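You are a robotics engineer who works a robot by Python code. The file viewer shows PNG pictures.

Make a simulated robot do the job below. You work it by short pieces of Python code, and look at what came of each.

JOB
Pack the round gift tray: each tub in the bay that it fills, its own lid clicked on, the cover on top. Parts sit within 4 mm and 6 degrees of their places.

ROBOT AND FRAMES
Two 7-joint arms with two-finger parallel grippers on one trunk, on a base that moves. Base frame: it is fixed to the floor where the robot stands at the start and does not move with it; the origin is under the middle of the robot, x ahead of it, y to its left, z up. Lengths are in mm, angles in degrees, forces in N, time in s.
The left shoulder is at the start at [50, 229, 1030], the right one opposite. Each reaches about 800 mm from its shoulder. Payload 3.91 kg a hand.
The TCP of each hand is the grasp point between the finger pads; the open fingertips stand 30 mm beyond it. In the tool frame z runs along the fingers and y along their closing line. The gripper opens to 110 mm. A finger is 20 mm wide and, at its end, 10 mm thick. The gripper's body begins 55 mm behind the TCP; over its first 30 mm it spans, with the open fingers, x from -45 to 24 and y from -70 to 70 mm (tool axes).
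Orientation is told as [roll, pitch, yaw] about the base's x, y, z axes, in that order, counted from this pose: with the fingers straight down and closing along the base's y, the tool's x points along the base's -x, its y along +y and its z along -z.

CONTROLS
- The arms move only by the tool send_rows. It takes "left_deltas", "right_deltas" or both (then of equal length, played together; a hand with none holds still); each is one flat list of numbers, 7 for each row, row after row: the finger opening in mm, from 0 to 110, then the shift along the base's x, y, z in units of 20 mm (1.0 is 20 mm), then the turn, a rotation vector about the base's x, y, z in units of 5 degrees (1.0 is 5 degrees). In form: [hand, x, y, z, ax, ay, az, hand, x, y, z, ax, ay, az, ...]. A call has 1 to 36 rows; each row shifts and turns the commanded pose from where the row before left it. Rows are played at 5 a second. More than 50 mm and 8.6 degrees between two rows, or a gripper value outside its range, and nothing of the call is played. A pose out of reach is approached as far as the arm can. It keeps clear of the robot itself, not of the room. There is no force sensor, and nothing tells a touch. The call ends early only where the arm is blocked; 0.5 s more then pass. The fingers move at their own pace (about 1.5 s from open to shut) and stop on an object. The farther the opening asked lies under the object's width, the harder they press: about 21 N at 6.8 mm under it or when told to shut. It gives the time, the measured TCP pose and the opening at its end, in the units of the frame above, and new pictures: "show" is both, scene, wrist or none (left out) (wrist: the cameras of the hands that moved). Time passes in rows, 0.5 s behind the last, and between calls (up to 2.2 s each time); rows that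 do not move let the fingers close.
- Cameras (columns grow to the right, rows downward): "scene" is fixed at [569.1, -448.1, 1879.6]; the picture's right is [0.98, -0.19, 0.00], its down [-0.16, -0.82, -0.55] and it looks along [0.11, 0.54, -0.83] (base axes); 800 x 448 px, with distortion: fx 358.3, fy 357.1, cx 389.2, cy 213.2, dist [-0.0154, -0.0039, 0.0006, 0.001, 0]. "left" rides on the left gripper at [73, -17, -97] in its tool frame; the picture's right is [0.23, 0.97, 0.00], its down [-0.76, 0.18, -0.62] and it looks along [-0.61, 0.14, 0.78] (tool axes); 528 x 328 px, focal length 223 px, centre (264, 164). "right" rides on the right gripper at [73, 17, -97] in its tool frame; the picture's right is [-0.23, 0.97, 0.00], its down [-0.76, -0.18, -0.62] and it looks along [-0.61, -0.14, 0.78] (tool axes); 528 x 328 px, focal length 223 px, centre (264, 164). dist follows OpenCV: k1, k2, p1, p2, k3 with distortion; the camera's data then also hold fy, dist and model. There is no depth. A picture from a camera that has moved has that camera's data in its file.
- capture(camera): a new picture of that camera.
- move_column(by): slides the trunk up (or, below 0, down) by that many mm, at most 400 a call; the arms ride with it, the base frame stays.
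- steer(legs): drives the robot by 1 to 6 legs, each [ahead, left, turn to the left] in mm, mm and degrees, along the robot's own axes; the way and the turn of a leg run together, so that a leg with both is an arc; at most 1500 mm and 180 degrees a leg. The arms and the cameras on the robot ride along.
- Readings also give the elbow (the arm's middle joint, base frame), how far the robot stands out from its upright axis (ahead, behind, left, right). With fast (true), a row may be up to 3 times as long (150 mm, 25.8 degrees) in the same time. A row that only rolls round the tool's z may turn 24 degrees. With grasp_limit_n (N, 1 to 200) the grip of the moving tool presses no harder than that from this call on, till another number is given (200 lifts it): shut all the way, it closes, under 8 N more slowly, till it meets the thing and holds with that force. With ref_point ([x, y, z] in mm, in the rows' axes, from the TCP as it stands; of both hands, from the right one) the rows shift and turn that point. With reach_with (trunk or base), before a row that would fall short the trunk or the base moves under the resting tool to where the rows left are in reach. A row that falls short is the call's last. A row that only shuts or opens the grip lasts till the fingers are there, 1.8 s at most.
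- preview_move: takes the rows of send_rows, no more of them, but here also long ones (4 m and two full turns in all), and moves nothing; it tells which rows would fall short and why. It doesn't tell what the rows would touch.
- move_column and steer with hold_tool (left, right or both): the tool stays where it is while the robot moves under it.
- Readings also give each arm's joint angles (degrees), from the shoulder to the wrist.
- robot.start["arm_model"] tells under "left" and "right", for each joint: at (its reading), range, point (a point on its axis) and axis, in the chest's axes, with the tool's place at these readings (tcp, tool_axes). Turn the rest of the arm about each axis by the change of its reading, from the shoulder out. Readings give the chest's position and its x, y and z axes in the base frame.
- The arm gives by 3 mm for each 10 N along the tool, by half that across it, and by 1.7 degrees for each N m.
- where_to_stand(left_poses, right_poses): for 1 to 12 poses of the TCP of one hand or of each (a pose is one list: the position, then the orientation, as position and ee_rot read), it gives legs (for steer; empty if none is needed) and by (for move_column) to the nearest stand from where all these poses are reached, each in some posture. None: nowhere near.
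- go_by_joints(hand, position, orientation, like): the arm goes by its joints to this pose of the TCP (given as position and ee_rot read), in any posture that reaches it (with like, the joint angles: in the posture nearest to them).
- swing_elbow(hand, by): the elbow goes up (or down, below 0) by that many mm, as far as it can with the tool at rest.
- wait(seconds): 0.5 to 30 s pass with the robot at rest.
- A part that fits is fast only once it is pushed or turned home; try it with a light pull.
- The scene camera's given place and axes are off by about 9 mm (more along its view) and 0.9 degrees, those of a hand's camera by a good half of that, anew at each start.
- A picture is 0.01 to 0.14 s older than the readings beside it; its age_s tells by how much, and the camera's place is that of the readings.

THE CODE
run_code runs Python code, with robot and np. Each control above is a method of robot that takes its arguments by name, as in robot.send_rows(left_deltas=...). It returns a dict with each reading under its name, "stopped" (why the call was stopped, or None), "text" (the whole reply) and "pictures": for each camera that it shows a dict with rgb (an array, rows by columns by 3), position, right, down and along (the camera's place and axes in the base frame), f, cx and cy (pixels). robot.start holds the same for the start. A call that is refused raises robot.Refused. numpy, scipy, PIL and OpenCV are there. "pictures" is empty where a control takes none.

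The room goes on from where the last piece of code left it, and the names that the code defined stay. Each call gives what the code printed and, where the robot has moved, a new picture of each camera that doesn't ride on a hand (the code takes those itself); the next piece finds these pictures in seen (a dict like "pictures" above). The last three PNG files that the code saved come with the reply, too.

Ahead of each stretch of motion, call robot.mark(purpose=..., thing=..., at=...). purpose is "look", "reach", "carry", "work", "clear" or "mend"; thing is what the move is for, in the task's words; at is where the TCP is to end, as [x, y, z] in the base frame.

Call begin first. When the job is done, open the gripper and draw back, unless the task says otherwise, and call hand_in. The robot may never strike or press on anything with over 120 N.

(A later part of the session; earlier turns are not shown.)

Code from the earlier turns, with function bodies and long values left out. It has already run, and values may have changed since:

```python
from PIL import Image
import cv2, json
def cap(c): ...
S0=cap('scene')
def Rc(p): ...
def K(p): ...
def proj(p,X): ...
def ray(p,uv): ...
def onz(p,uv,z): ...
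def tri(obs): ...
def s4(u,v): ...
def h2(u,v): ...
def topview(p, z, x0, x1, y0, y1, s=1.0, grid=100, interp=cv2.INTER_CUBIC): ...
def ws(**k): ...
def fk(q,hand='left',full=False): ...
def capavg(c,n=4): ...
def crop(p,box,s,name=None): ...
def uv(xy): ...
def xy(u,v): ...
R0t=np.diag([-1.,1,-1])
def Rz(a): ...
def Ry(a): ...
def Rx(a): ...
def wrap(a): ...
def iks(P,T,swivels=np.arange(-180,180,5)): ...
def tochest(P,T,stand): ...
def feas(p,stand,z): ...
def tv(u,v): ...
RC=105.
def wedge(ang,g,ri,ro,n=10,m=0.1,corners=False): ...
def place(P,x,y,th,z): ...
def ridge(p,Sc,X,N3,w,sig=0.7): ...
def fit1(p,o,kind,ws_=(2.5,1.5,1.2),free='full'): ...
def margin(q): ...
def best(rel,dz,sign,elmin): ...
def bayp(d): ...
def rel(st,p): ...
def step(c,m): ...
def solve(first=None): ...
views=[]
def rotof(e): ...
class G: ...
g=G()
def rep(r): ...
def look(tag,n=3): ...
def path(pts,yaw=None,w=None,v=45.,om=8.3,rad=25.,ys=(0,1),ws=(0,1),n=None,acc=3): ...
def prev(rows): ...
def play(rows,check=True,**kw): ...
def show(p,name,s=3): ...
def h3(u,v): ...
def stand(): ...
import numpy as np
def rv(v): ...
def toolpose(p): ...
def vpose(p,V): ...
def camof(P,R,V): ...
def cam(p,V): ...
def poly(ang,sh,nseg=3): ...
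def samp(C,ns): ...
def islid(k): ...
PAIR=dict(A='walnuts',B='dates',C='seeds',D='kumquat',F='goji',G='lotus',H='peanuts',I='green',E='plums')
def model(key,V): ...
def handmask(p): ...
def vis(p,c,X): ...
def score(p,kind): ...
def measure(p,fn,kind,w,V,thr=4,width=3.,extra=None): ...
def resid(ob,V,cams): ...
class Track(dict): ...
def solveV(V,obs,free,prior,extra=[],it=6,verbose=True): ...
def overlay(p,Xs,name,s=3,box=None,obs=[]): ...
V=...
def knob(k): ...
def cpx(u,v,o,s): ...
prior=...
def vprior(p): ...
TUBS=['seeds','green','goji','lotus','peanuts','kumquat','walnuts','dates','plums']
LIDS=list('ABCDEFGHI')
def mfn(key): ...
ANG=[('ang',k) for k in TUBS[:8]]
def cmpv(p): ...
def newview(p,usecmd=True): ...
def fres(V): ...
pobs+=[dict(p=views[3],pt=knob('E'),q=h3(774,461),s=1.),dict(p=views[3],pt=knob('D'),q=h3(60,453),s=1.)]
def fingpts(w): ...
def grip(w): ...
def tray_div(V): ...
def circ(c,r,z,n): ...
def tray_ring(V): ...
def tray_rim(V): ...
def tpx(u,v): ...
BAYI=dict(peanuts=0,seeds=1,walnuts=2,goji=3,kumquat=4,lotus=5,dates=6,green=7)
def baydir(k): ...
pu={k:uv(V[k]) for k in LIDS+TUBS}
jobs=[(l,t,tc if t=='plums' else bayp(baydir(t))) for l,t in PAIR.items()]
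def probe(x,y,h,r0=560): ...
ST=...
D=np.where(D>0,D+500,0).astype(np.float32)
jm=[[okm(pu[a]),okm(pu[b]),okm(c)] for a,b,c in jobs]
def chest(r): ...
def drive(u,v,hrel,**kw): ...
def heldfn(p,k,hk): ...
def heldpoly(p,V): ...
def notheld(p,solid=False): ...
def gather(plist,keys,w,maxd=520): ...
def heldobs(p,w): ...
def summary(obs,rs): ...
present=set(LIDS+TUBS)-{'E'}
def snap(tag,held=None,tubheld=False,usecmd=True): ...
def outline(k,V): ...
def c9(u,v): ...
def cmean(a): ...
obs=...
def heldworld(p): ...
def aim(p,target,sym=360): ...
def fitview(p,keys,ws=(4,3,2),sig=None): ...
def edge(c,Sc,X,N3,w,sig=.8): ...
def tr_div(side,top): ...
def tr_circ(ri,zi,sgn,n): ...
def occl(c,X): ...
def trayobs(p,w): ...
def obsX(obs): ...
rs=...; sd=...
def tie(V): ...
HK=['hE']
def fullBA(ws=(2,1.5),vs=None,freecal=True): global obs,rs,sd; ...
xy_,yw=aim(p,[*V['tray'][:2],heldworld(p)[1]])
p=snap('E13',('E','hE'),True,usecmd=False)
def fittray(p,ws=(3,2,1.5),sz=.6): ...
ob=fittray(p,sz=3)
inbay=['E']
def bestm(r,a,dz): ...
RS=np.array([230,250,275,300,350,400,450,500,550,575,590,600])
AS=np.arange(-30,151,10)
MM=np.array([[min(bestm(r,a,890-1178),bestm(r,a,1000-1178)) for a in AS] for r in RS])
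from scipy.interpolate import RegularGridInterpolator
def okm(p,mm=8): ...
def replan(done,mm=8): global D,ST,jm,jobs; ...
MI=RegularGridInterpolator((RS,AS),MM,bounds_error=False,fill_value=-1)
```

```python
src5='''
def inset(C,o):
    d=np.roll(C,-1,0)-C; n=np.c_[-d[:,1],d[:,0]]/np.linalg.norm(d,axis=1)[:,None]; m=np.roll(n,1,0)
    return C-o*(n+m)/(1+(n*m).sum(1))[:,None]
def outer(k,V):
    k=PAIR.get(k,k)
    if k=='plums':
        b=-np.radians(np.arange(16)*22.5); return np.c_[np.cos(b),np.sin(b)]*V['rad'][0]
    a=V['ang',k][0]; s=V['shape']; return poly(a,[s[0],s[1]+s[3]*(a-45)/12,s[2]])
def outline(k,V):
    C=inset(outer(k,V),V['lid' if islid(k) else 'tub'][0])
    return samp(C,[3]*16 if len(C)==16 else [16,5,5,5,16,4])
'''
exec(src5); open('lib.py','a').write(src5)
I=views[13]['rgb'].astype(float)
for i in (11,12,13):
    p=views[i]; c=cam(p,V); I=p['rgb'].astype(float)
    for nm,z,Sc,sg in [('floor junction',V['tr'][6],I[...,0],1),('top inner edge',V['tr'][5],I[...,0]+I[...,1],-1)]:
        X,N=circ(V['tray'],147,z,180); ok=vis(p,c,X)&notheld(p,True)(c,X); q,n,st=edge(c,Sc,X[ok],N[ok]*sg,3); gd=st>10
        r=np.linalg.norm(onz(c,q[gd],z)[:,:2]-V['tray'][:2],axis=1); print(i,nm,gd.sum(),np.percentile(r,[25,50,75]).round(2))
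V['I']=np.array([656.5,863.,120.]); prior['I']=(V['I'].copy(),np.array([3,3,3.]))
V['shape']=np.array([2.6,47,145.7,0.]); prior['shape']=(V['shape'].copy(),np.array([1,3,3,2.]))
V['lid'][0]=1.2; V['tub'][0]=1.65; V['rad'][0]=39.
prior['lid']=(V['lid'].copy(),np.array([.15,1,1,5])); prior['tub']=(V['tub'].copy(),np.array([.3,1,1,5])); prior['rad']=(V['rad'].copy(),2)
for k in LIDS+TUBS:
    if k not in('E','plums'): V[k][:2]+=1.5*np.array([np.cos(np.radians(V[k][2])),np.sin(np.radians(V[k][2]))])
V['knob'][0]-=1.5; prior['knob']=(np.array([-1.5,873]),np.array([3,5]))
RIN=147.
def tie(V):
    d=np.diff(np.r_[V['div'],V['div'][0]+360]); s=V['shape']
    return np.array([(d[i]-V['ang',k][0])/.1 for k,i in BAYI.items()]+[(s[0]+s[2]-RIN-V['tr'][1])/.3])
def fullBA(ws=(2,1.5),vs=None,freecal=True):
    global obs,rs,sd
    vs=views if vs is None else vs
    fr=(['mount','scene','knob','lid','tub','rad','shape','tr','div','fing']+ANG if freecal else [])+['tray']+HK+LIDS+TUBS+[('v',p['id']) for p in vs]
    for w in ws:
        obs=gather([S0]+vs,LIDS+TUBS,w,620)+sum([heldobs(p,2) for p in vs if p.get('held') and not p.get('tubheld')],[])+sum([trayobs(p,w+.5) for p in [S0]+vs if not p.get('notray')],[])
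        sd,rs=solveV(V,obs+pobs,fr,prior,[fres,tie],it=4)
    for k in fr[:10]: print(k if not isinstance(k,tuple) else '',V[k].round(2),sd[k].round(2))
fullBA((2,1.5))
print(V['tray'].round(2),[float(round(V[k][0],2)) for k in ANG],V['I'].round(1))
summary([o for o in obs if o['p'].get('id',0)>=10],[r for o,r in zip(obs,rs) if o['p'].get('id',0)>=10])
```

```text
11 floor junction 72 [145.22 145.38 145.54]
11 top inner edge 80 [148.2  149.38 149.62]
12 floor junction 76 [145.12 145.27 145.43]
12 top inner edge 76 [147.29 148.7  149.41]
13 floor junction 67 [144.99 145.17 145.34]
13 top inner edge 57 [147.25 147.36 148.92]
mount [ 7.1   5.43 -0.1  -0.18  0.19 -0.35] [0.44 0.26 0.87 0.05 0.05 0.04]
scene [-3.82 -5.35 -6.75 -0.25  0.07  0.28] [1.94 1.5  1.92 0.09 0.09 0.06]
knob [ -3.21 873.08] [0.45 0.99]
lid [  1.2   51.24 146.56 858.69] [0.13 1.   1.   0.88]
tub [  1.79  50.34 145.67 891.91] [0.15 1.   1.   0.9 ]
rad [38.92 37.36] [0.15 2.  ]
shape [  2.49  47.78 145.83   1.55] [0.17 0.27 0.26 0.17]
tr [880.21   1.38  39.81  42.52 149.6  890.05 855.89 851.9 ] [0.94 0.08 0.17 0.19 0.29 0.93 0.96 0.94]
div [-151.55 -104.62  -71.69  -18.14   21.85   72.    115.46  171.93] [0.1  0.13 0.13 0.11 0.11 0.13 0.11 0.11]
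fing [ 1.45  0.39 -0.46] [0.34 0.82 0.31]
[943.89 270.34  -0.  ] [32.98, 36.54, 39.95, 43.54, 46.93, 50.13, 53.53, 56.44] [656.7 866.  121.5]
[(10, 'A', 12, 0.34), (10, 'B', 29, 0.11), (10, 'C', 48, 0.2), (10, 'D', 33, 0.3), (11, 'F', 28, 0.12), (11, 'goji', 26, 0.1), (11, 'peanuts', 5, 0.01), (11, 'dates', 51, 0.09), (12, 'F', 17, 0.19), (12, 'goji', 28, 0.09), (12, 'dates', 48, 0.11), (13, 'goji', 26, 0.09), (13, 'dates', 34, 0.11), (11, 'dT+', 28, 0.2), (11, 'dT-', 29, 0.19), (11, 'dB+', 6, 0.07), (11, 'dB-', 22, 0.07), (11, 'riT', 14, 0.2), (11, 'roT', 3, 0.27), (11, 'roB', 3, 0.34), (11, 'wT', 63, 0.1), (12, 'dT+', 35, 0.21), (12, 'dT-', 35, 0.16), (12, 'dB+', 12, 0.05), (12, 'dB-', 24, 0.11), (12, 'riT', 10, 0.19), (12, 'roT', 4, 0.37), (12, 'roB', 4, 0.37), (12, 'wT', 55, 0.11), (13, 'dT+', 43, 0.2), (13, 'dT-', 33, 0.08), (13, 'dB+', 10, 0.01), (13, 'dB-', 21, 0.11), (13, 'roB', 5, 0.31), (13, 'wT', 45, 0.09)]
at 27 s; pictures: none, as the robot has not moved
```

```python
p=views[13]; T=V['tray']; s=V['tr']
Xs=[circ(T,145.5,s[6],400)[0],circ(T,145.5,s[0],400)[0],circ(T,145.5,s[5],400)[0],circ(T,s[4],s[5],400)[0]]
overlay(p,Xs,'a.png',12,(400,60,528,170)); overlay(p,Xs,'b.png',12,(0,40,128,150))
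```

```text
at 27 s; pictures: a.png, b.png
```

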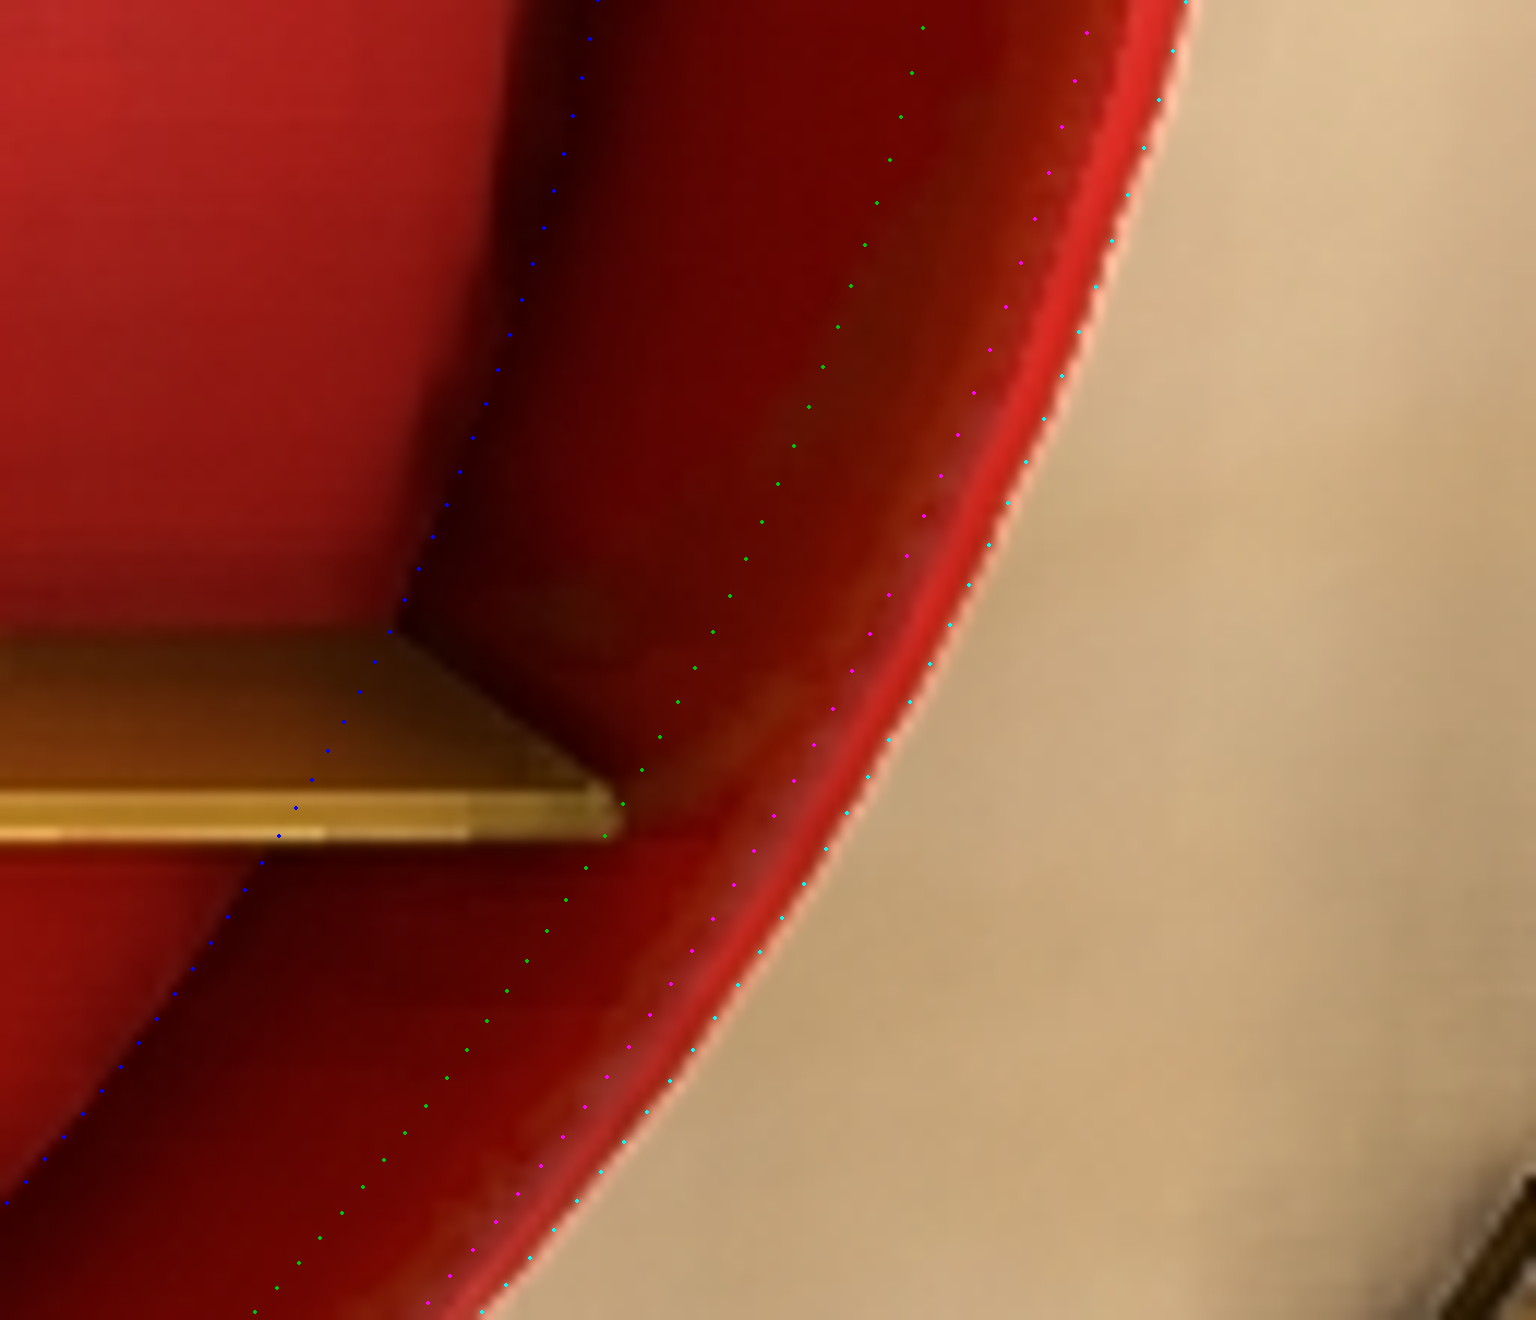

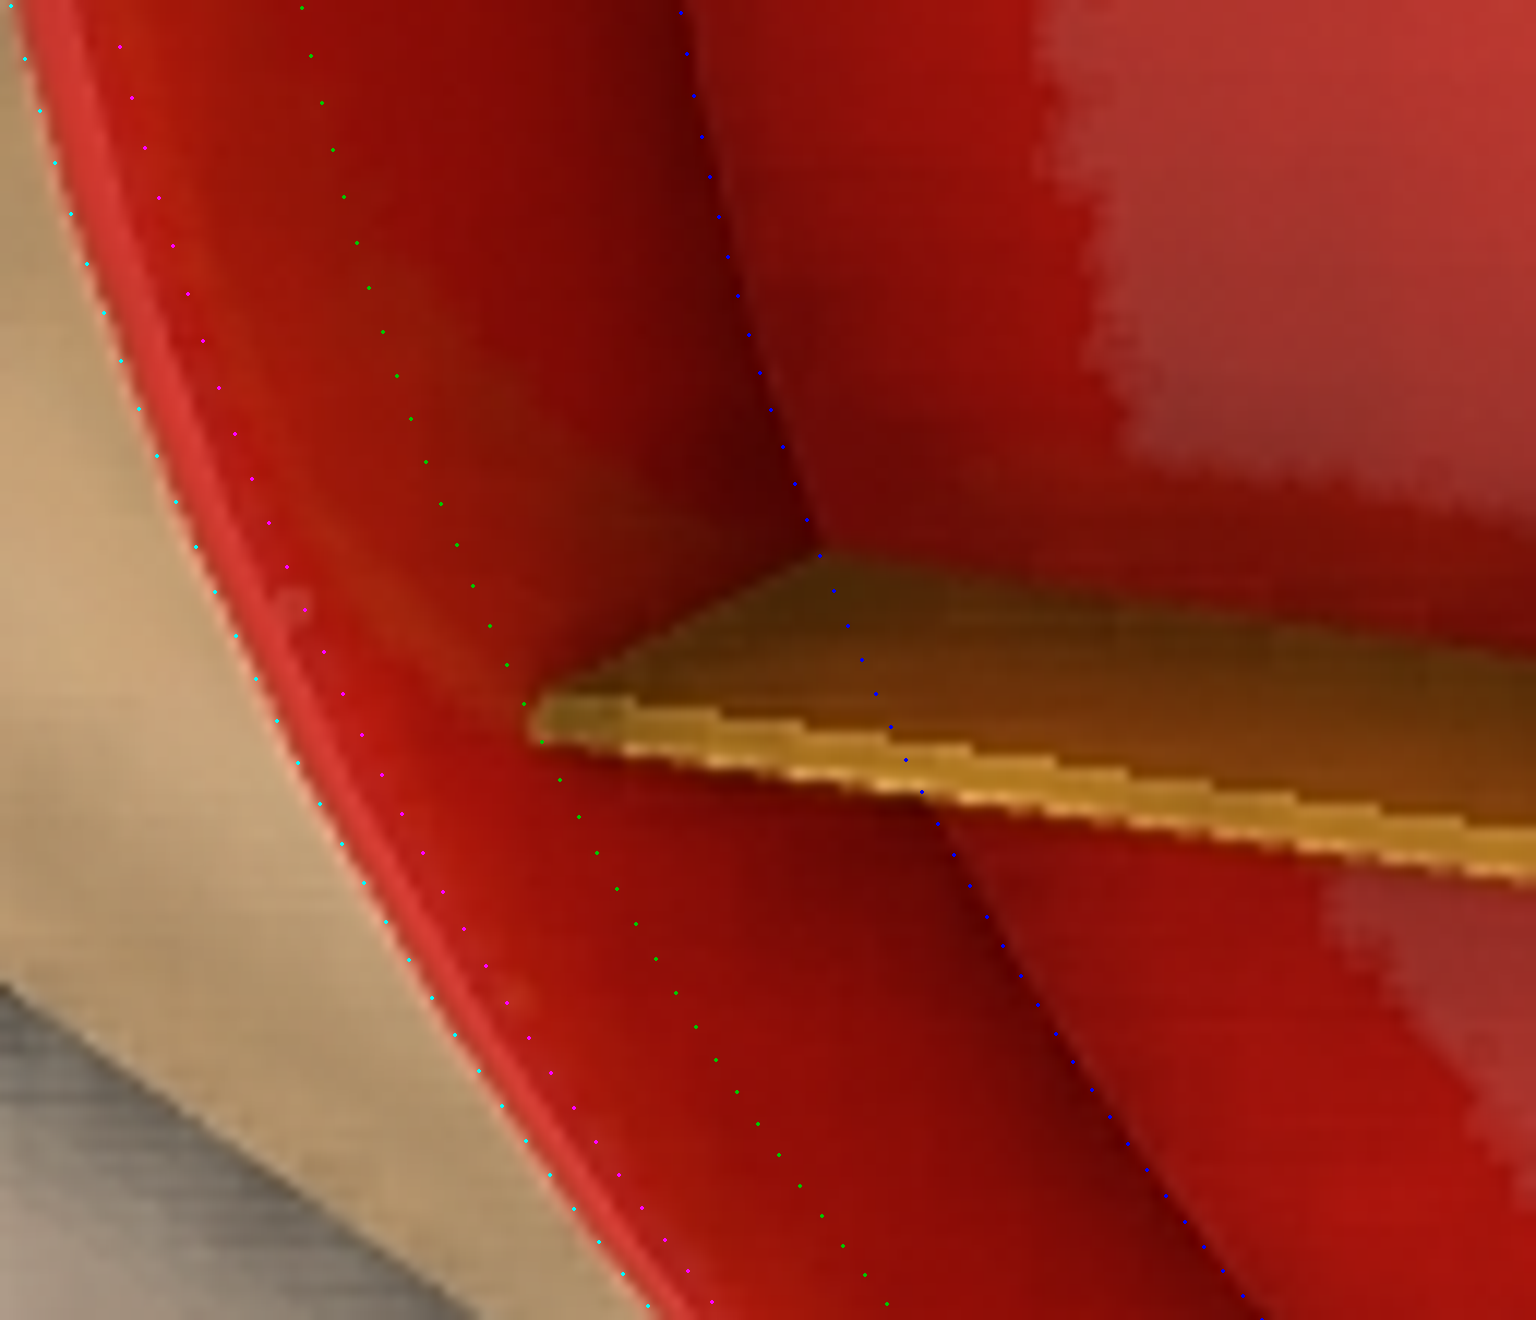

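```python
RIN=145.5; fullBA((1.5,))
def release():
    robot.mark(purpose='clear',thing='tub in its bay',at=[g.P[0],g.P[1],960])
    return play(np.vstack([grip(32),path([[g.P[0],g.P[1],950]],w=32,v=15,acc=1)]),check=False)
def knobxy(k): return knob(k)(V)[0,:2]
def reach_lid(k,yaw,z=935,zt=965):
    t=knobxy(k); robot.mark(purpose='reach',thing='lid of the %s tub'%NAME[PAIR[k]],at=[t[0],t[1],890])
    return play(path([[g.P[0],g.P[1],max(zt,g.P[2])],[*t,zt],[*t,z]],yaw=yaw,rad=30,w=32,ws=None))
NAME=dict(seeds='seeds',green='green',goji='goji',lotus='lotus',peanuts='peanuts',kumquat='apricots',walnuts='walnuts',dates='red dates',plums='plums')
def snap(tag,held=None,tubheld=False,usecmd=True):
    p=look(tag); newview(p,usecmd); p['present']=set(present); p['held']=held; p['tubheld']=tubheld; p['inbay']=list(inbay)
    m,s=prior['v',p['id']]; prior['v',p['id']]=(m,np.maximum(s,[.9,.9,.6,.11,.11,.15])); return p
release()
reach_lid('B',V['B'][2]+90)
p=snap('B1')
overlay(p,[model(k,V)[0] for k in present]+[knob('B')(V)],'a.png',3)
```

```text
mount [ 7.11  5.43 -0.09 -0.17  0.19 -0.35] [0.44 0.26 0.87 0.04 0.05 0.04]
scene [-3.94 -5.35 -6.82 -0.25  0.07  0.28] [1.94 1.51 1.92 0.09 0.09 0.06]
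knob [ -4.19 873.09] [0.45 0.99]
lid [  1.18  51.24 146.56 858.71] [0.13 1.   1.   0.88]
tub [  1.78  50.34 145.67 891.94] [0.15 1.   1.   0.9 ]
rad [38.9  37.36] [0.15 2.  ]
shape [  2.1   46.85 144.82   1.57] [0.17 0.26 0.26 0.17]
tr [880.21   1.39  39.84  42.53 149.61 890.04 855.94 851.93] [0.94 0.08 0.17 0.19 0.29 0.93 0.96 0.94]
div [-151.53 -104.6   -71.74  -18.17   21.82   72.    115.45  171.96] [0.1  0.13 0.13 0.11 0.11 0.13 0.11 0.11]
fing [ 1.45  0.4  -0.45] [0.34 0.82 0.31]
t 28.7 pos [942.8 268.6 950.6] rot [0.0, 0.1, 68.3] w 32.5 err [-2.1 -0.5  0.6] [-0.09  0.04 -0.33] stop None
   q [92.8, 99.2, -99.4, 67.2, -87.7, 83.7, -94.4] elbow [650.2, 338.7, 1172.6] base [228.2, 4.2, -49.5] chest z 1175.5
t 31.6 pos [ 823.9 -103.4  935.5] rot [0.1, -0.3, 102.4] w 32.5 err [-1.8 -1.9  0.5] [ 0.27  0.16 -0.16] stop None
   q [88.7, 65.2, -97.8, 93.1, -90.9, 81.4, -0.1] elbow [739.4, 179.7, 1168.1] base [228.2, 4.2, -49.5] chest z 1175.5
at 32 s; pictures: scene, a.png
```

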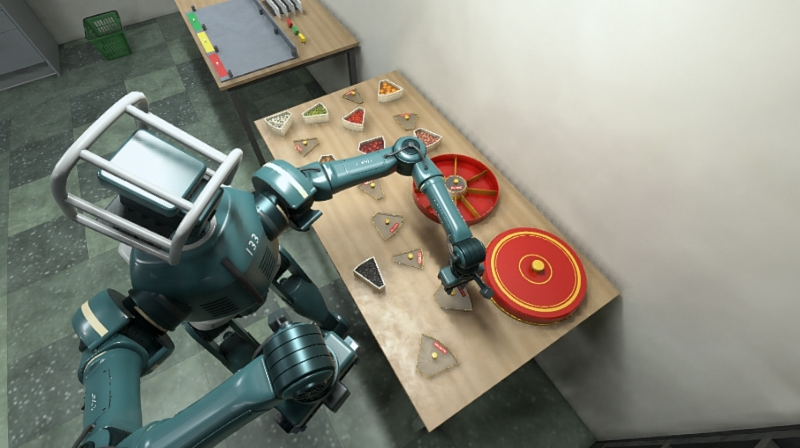

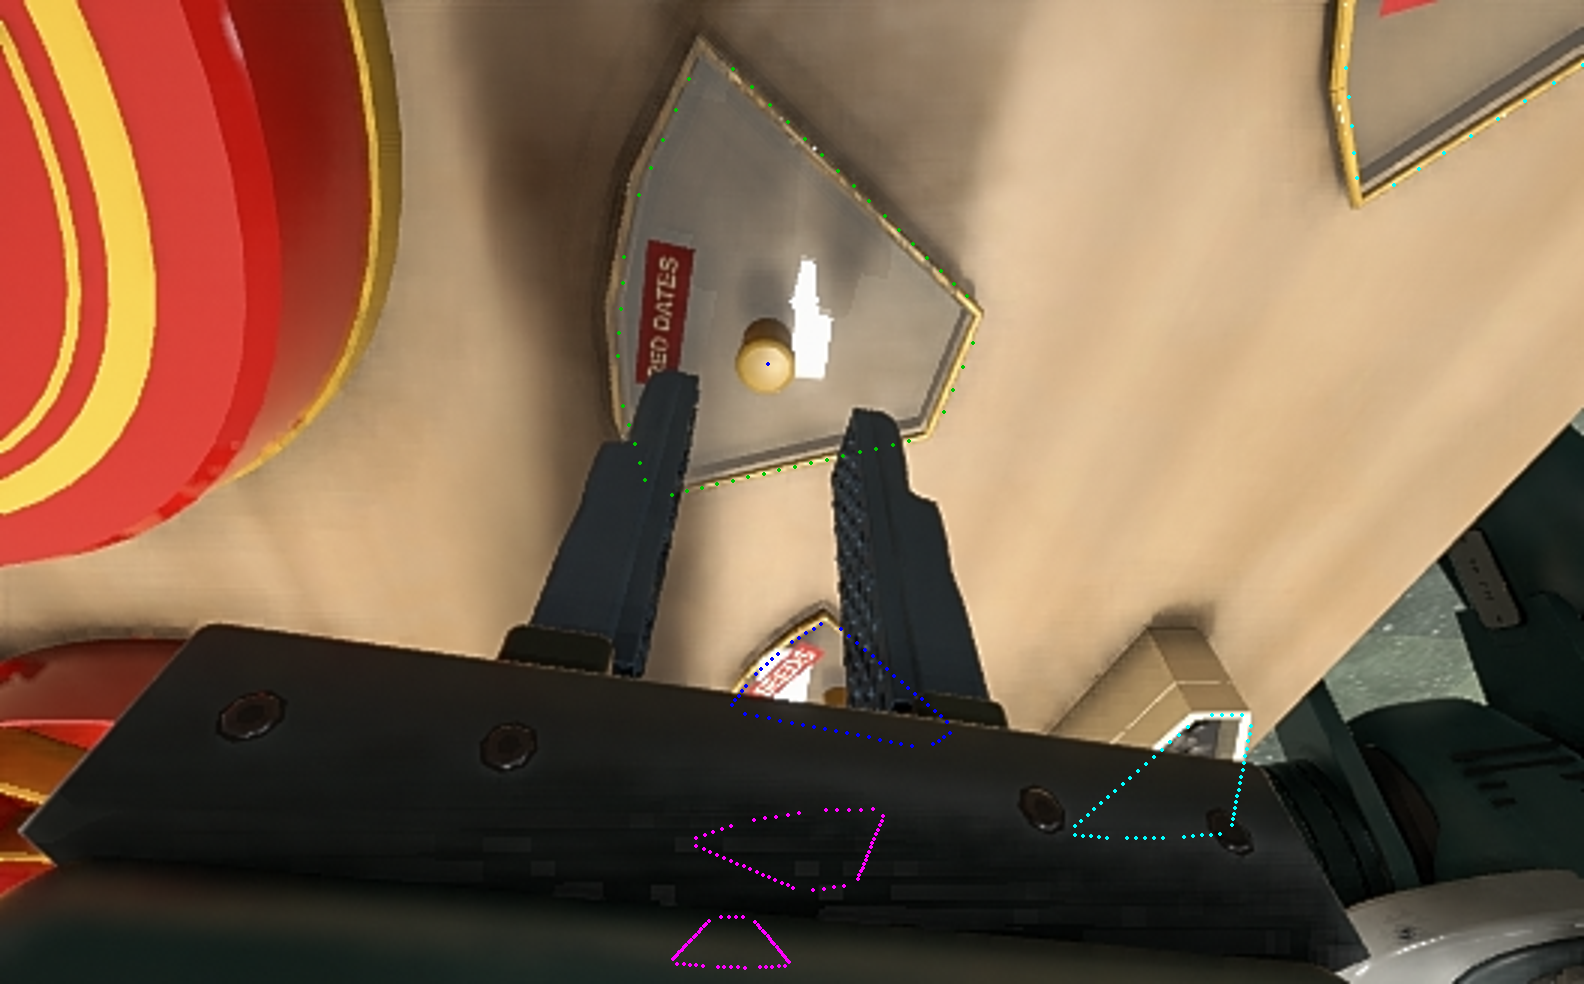

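```python
def local(p,keys,ws=(4,3,2),held=False,extra_free=[]):
    """fit the view's pose, and the named things, to this view; map values act as priors"""
    pr=dict(prior)
    for k in list(keys)+extra_free:
        if k in LIDS+TUBS: pr[k]=(V[k].copy(),np.array([1.5,1.5,1.]))
    for w in ws:
        ob=gather([p],sorted(p['present']),w,380)+(heldobs(p,w) if held else [])
        sd,rs=solveV(V,ob,[('v',p['id'])]+list(keys)+extra_free+([p['held'][1]] if held else []),pr)
    summary(ob,rs); cmpv(p)
    for k in keys: print(k,V[k].round(2))
    return ob
def grasp_lid(k,p):
    Pt,R=vpose(p,V); t=p['cP'][:2]+knobxy(k)-Pt[:2]; print('shift',(t-g.P[:2]).round(2))
    play(np.vstack([path([[*t,912],[*t,890]],v=22,rad=8,acc=2),grip(0)]))
    present.discard(k); hk='h'+k; V[hk]=np.array([0,0,-30.6,V[k][2]-g.yaw,0,0.]); V[hk][:2]=(Rz(-g.yaw)[:2,:2]@(V[k][:2]-knobxy(k)))
    prior[hk]=(V[hk].copy(),np.array([2,2,1,2,.3,.3])); HK.append(hk)
    q=snap(k+'2',(k,hk)); ob=local(q,[],held=True); print(hk,V[hk].round(2))
    return q,ob
ob=local(p,['B'])
overlay(p,obsX(ob),'a.png',7,(180,0,350,180))
q,ob=grasp_lid('B',p)
overlay(q,obsX(ob),'b.png',6,(150,0,380,220))
```

```text
[(14, 'A', 12, 0.06), (14, 'B', 38, 0.14), (14, 'C', 10, 0.1), (14, 'seeds', 9, 0.11)]
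14 B1 fit-cmd [-2.73 -0.76 -0.31] [0.14 0.12 0.24]  read-cmd [-2.58 -1.56  0.33] [ 0.22  0.17 -0.14]
B [829.69 -99.95  12.81]
shift [2.63 1.4 ]
t 33.4 pos [ 827.1 -101.4  889.5] rot [0.1, -0.3, 102.4] w 14.0 err [-1.2 -1.3 -0.5] [ 0.27  0.16 -0.16] stop None
   q [83.7, 64.0, -99.0, 90.7, -92.9, 75.6, -0.9] elbow [739.8, 176.4, 1156.3] base [228.2, 4.2, -49.5] chest z 1175.5
[(15, 'A', 5, 0.5), (15, 'hB', 33, 0.2)]
15 B2 fit-cmd [-0.93 -0.47  0.15] [ 0.05  0.05 -0.05]  read-cmd [-2.15 -0.89  0.26] [ 0.18  0.18 -0.16]
hB [-5.500e-01 -5.830e+00 -3.090e+01 -9.014e+01 -3.000e-02 -3.000e-02]
at 33 s; pictures: scene, a.png, b.png
```

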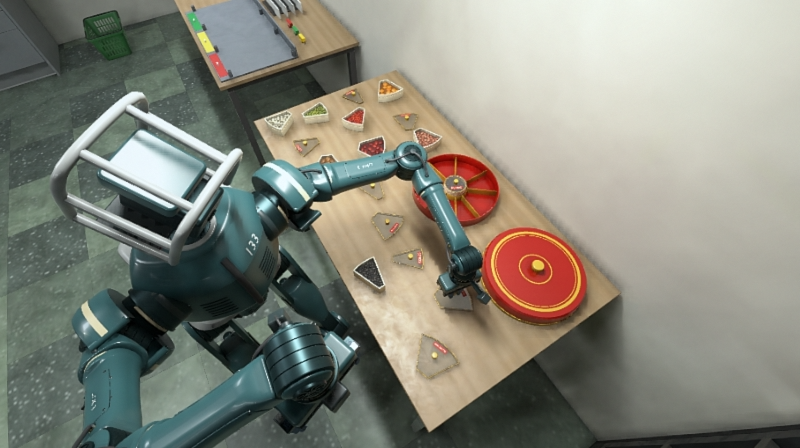

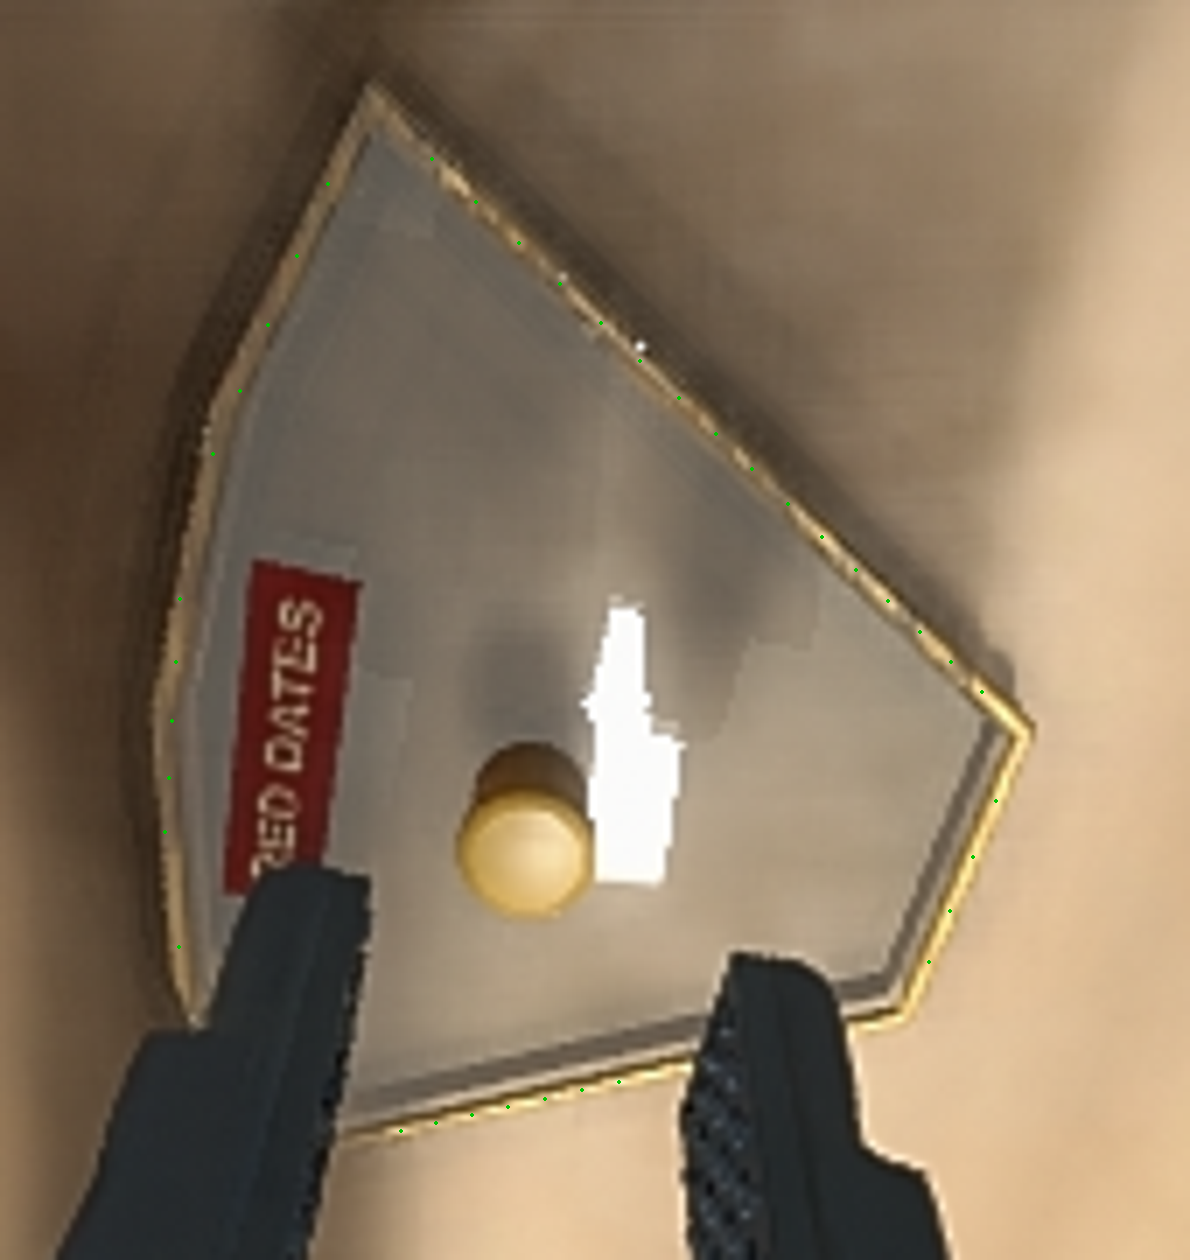

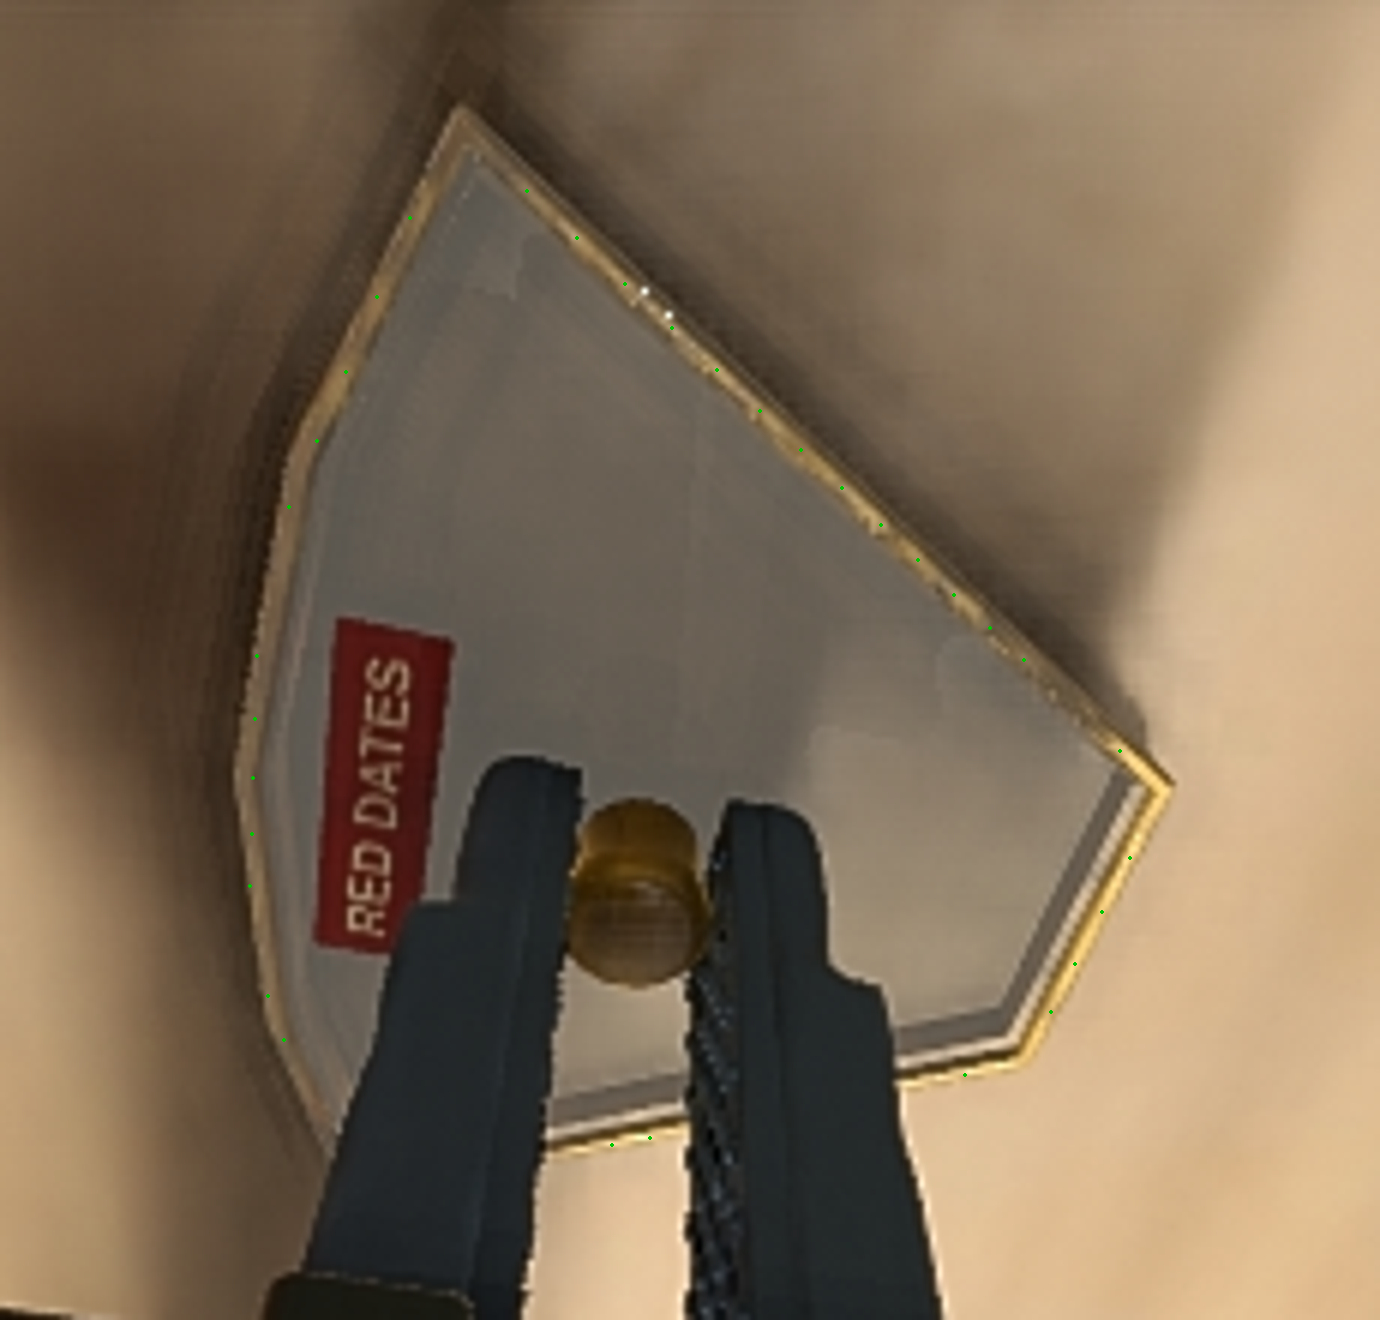

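```python
NSEG={k:3 for k in TUBS}
def outer(k,V):
    k=PAIR.get(k,k)
    if k=='plums':
        b=-np.radians(np.arange(16)*22.5); return np.c_[np.cos(b),np.sin(b)]*V['rad'][0]
    a=V['ang',k][0]; s=V['shape']; return poly(a,[s[0],s[1]+s[3]*(a-45)/12,s[2]],NSEG[k])
def outline(k,V):
    C=inset(outer(k,V),V['lid' if islid(k) else 'tub'][0]); n=len(C)-3
    return samp(C,[3]*16 if len(C)==16 else [16]+[int(round(17/n))]*n+[16,4])
for k in 'ABCDFG'+'':
  for kk in (k,PAIR[k]):
    out=[]
    for n in (2,3,4,5):
        NSEG[PAIR[k]]=n; W0=V[kk].copy(); tot=[]
        for p in views[:15]:
            if np.linalg.norm(cam(p,V)['position']-[*V[kk][:2],870])>480: continue
            for it in range(2):
                ob=gather([p],[kk],2,600)
                if not ob or len(ob[0]['idx'])<28: ob=None; break
                sd,rs=solveV(V,ob,[kk],{kk:(W0,np.array([2,2,2.]))},it=3)
            if ob: tot+=list(np.minimum(np.abs(rs[0])*.6,.8))
            V[kk]=W0.copy()
        out.append((n,len(tot),round(float(np.sqrt(np.mean(np.square(tot)))),3) if tot else None))
    print(kk,round(V['ang',PAIR[k]][0],1),out)
```

```text
A 53.6 [(2, 0, None), (3, 0, None), (4, 0, None), (5, 0, None)]
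walnuts 53.6 [(2, 0, None), (3, 0, None), (4, 0, None), (5, 0, None)]
B 56.5 [(2, 165, 0.389), (3, 176, 0.311), (4, 174, 0.293), (5, 169, 0.343)]
dates 56.5 [(2, 137, 0.317), (3, 141, 0.17), (4, 134, 0.21), (5, 131, 0.244)]
C 32.9 [(2, 218, 0.313), (3, 224, 0.25), (4, 214, 0.244), (5, 208, 0.253)]
seeds 32.9 [(2, 52, 0.113), (3, 54, 0.101), (4, 52, 0.106), (5, 51, 0.107)]
D 50.2 [(2, 211, 0.337), (3, 218, 0.266), (4, 210, 0.245), (5, 208, 0.296)]
kumquat 50.2 [(2, 0, None), (3, 0, None), (4, 0, None), (5, 0, None)]
F 39.9 [(2, 80, 0.201), (3, 111, 0.148), (4, 108, 0.124), (5, 79, 0.161)]
goji 39.9 [(2, 0, None), (3, 0, None), (4, 0, None), (5, 0, None)]
G 43.5 [(2, 0, None), (3, 0, None), (4, 0, None), (5, 0, None)]
lotus 43.5 [(2, 0, None), (3, 0, None), (4, 0, None), (5, 0, None)]
at 33 s; pictures: none, as the robot has not moved
```

```python
def partview(p,o,z,s=5,half=(62,75)):
    c=cam(p,V); xs=(np.arange(2*half[0]*s)+.5)/s; ys=(np.arange(2*half[1]*s)+.5)/s
    X,Y=np.meshgrid(half[0]-8-xs,half[1]-ys,indexing='ij'); P=place(np.c_[X.ravel(),Y.ravel()],*o[:3],z); u=proj(c,P).astype(np.float32)
    return cv2.remap(p['rgb'],u[:,0].reshape(X.shape),u[:,1].reshape(X.shape),cv2.INTER_CUBIC)
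T=[partview(views[i],V[k],V['lid' if islid(k) else 'tub'][3],4) for i,k in [(14,'B'),(2,'D'),(1,'C'),(5,'F'),(12,'dates'),(6,'seeds'),(6,'A'),(0,'lotus'),(0,'G')]]
Image.fromarray(np.vstack([np.hstack(T[i:i+3]) for i in (0,3,6)])).save('a.png')
```

```text
at 33 s; pictures: a.png
```

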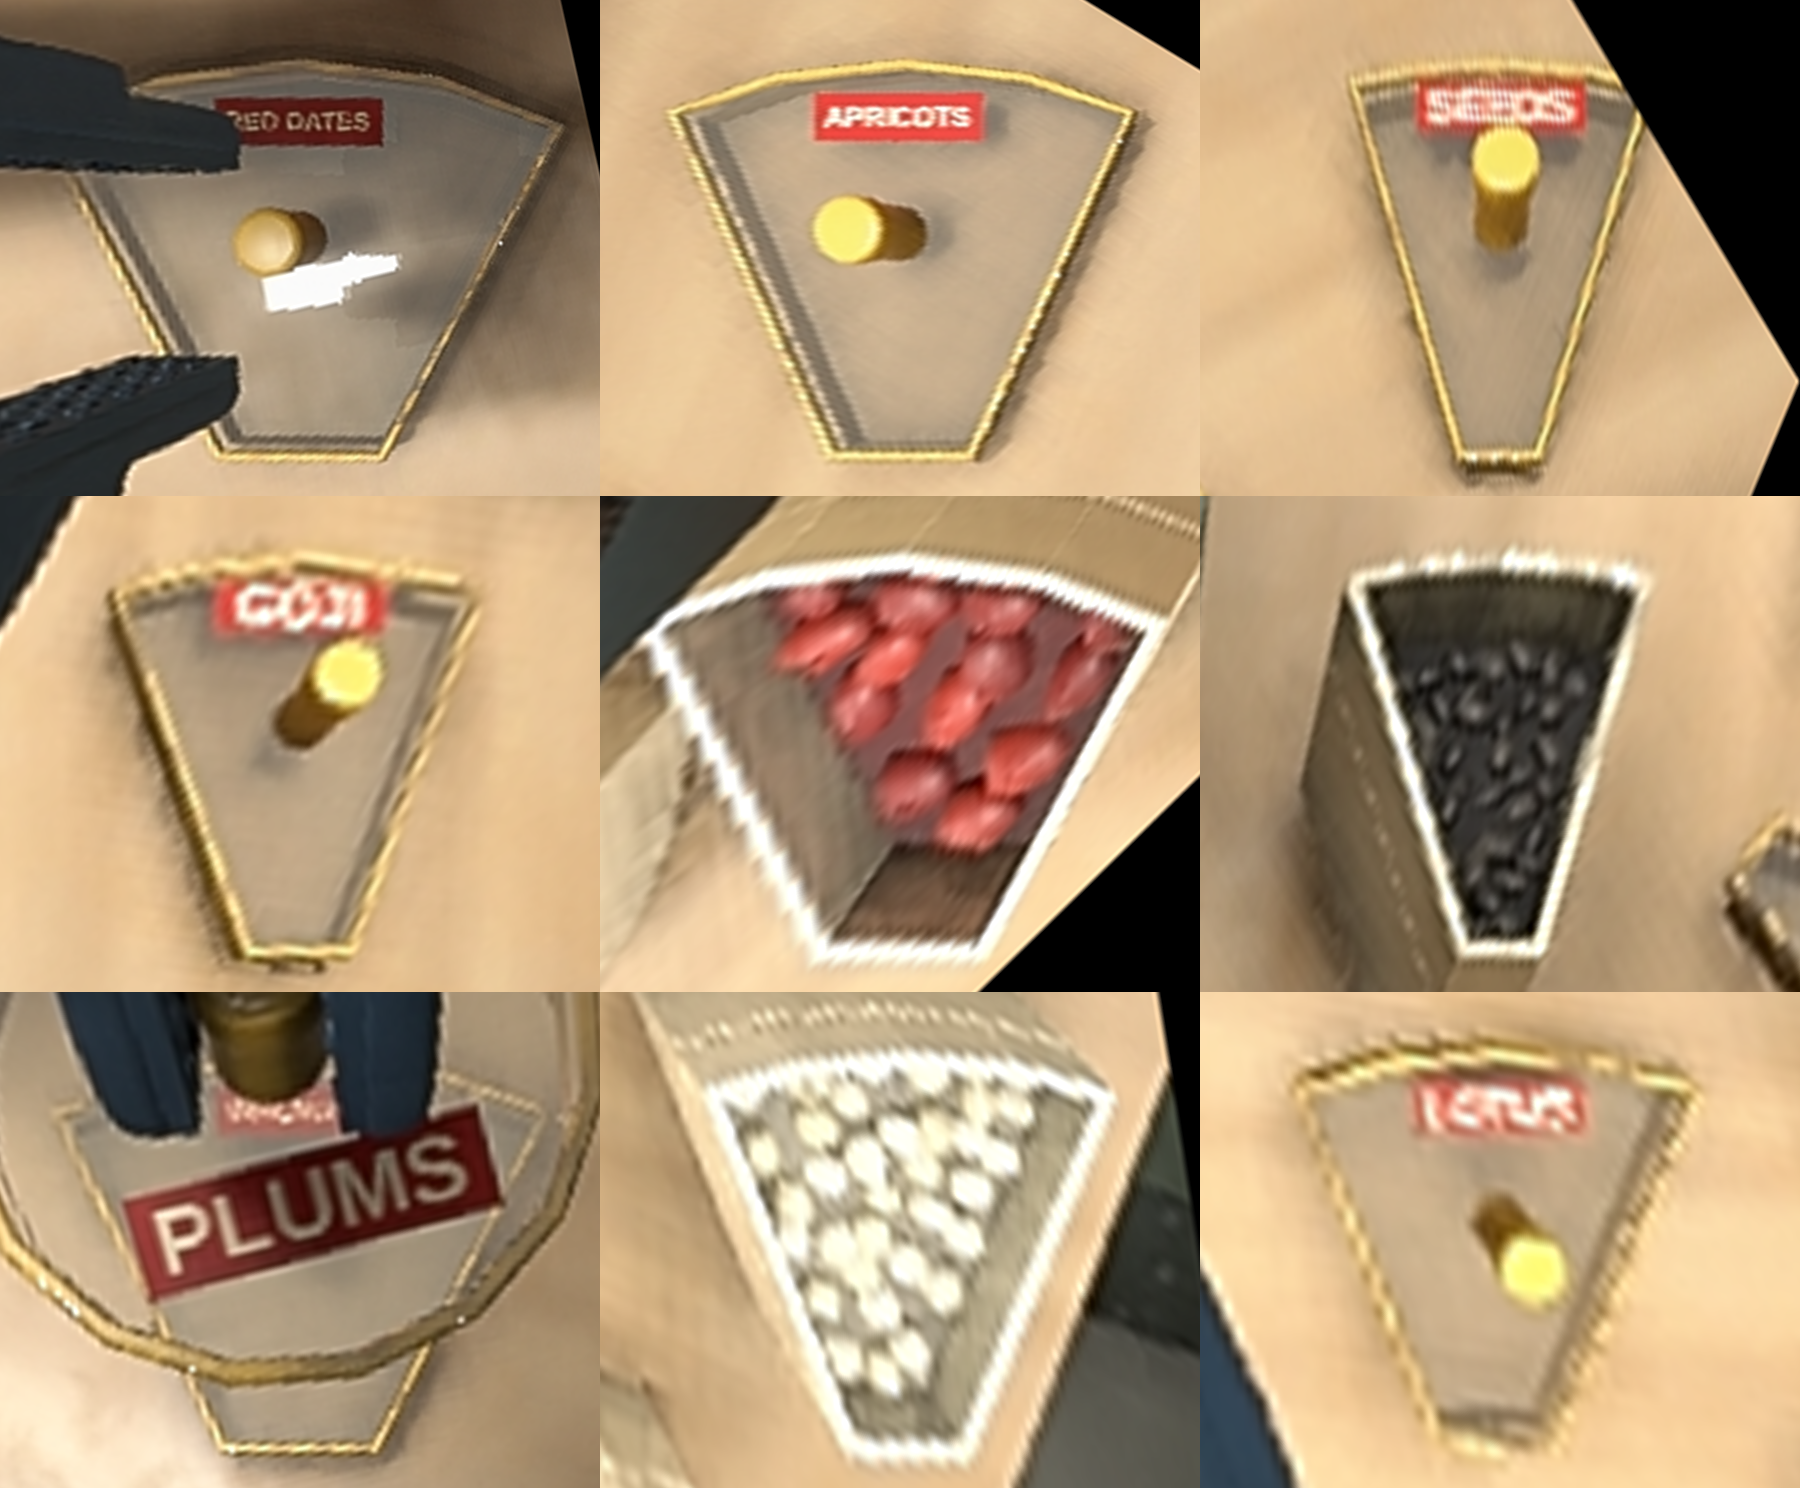

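```python
src6='''
def outer(k,V):
    k=PAIR.get(k,k)
    if k=='plums':
        b=-np.radians(np.arange(16)*22.5); return np.c_[np.cos(b),np.sin(b)]*V['rad'][0]
    ang=V['ang',k][0]; s=V['shape']; a=np.radians(ang/2); g_=s[0]; xi=s[1]+s[3]*(ang-45)/12; ro=s[2]
    nn=np.array([-np.sin(a),np.cos(a)]); A=ro*np.array([np.cos(a/2),np.sin(a/2)]); B=ro*np.array([np.cos(a),np.sin(a)])
    co=A+(B-A)*(-g_-A@nn)/((B-A)@nn); ci=np.array([xi,(xi*np.sin(a)-g_)/np.cos(a)]); f=np.array([1,-1])
    return np.array([ci,co,A,[ro,0],A*f,co*f,ci*f])-[RC,0]
def outline(k,V):
    C=inset(outer(k,V),V['lid' if islid(k) else 'tub'][0])
    return samp(C,[3]*16 if len(C)==16 else [16,4,4,4,4,16,5])
def tie(V):
    d=np.diff(np.r_[V['div'],V['div'][0]+360]); s=V['shape']
    return np.array([(d[i]-V['ang',k][0])/.1 for k,i in BAYI.items()]+[(s[0]+s[2]-.15-RIN-V['tr'][1])/.3])
'''
exec(src6); open('lib.py','a').write(src6)
V['shape']=np.array([2.1,43.8,144.8,0]); prior['shape']=(V['shape'].copy(),np.array([1,3,3,.5]))
fullBA((2,1.5))
print(V['tray'].round(2),[float(round(V[k][0],2)) for k in ANG],V['hB'].round(2))
summary([o for o in obs if o['p'].get('id',0)>=12],[r for o,r in zip(obs,rs) if o['p'].get('id',0)>=12])
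for p in views[11:]: cmpv(p)
q=views[15]; overlay(q,[heldfn(q,'B','hB')(V)[0]],'b.png',6,(150,0,380,220))
```

```text
mount [ 7.08  5.47 -0.17 -0.15  0.2  -0.35] [0.4  0.25 0.68 0.04 0.04 0.04]
scene [-3.74 -5.68 -7.34 -0.29  0.08  0.29] [1.9  1.44 1.82 0.09 0.09 0.06]
knob [ -3.77 873.24] [0.45 0.82]
lid [  1.17  51.24 146.56 858.85] [0.13 1.   1.   0.69]
tub [  1.79  50.34 145.67 892.02] [0.15 1.   1.   0.7 ]
rad [38.9  37.36] [0.15 2.  ]
shape [2.2700e+00 4.4230e+01 1.4473e+02 2.0000e-02] [0.16 0.27 0.26 0.13]
tr [880.49   1.39  39.8   42.51 149.46 890.33 856.22 852.21] [0.77 0.08 0.17 0.19 0.28 0.75 0.79 0.75]
div [-151.55 -104.65  -71.72  -18.18   21.82   72.    115.46  171.93] [0.1  0.13 0.13 0.11 0.11 0.13 0.11 0.11]
fing [ 1.42  0.21 -0.46] [0.33 0.75 0.31]
[943.84 270.47  -0.  ] [32.99, 36.54, 39.96, 43.55, 46.9, 50.17, 53.51, 56.43] [-3.800e-01 -5.160e+00 -3.092e+01 -9.001e+01  1.000e-02  1.000e-02]
[(12, 'F', 17, 0.2), (12, 'goji', 29, 0.1), (12, 'dates', 49, 0.1), (13, 'goji', 27, 0.1), (13, 'dates', 35, 0.11), (14, 'A', 13, 0.1), (14, 'B', 40, 0.15), (14, 'C', 11, 0.43), (14, 'seeds', 10, 0.15), (15, 'A', 6, 0.14), (15, 'hB', 36, 0.15), (12, 'dT+', 36, 0.21), (12, 'dT-', 35, 0.19), (12, 'dB+', 12, 0.05), (12, 'dB-', 24, 0.1), (12, 'riT', 10, 0.2), (12, 'roT', 4, 0.35), (12, 'roB', 4, 0.35), (12, 'wT', 55, 0.11), (13, 'dT+', 43, 0.11), (13, 'dT-', 33, 0.09), (13, 'dB+', 10, 0.0), (13, 'dB-', 21, 0.1), (13, 'roB', 5, 0.3), (13, 'wT', 44, 0.09), (14, 'wB', 10, 0.5), (15, 'wB', 3, 0.11)]
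11 E11 fit-cmd [-0.59  1.31 -0.02] [-0.14  0.25 -0.17]  read-cmd [-0.58  1.05  0.18] [-0.22  0.35 -0.27]
12 E12 fit-cmd [-1.07  1.16 -0.29] [-0.1   0.18 -0.16]  read-cmd [-2.04  1.22 -0.41] [-0.2   0.33 -0.32]
13 E13 fit-cmd [-2.12  0.4   3.86] [-0.07  0.07 -0.14]  read-cmd [-3.85 -0.16  4.52] [-0.1   0.11 -0.32]
14 B1 fit-cmd [-2.51 -1.22 -0.75] [0.2  0.19 0.07]  read-cmd [-2.58 -1.56  0.33] [ 0.22  0.17 -0.14]
15 B2 fit-cmd [-0.86 -0.47  0.15] [ 0.06  0.05 -0.01]  read-cmd [-2.15 -0.89  0.26] [ 0.18  0.18 -0.16]
at 33 s; pictures: b.png
```

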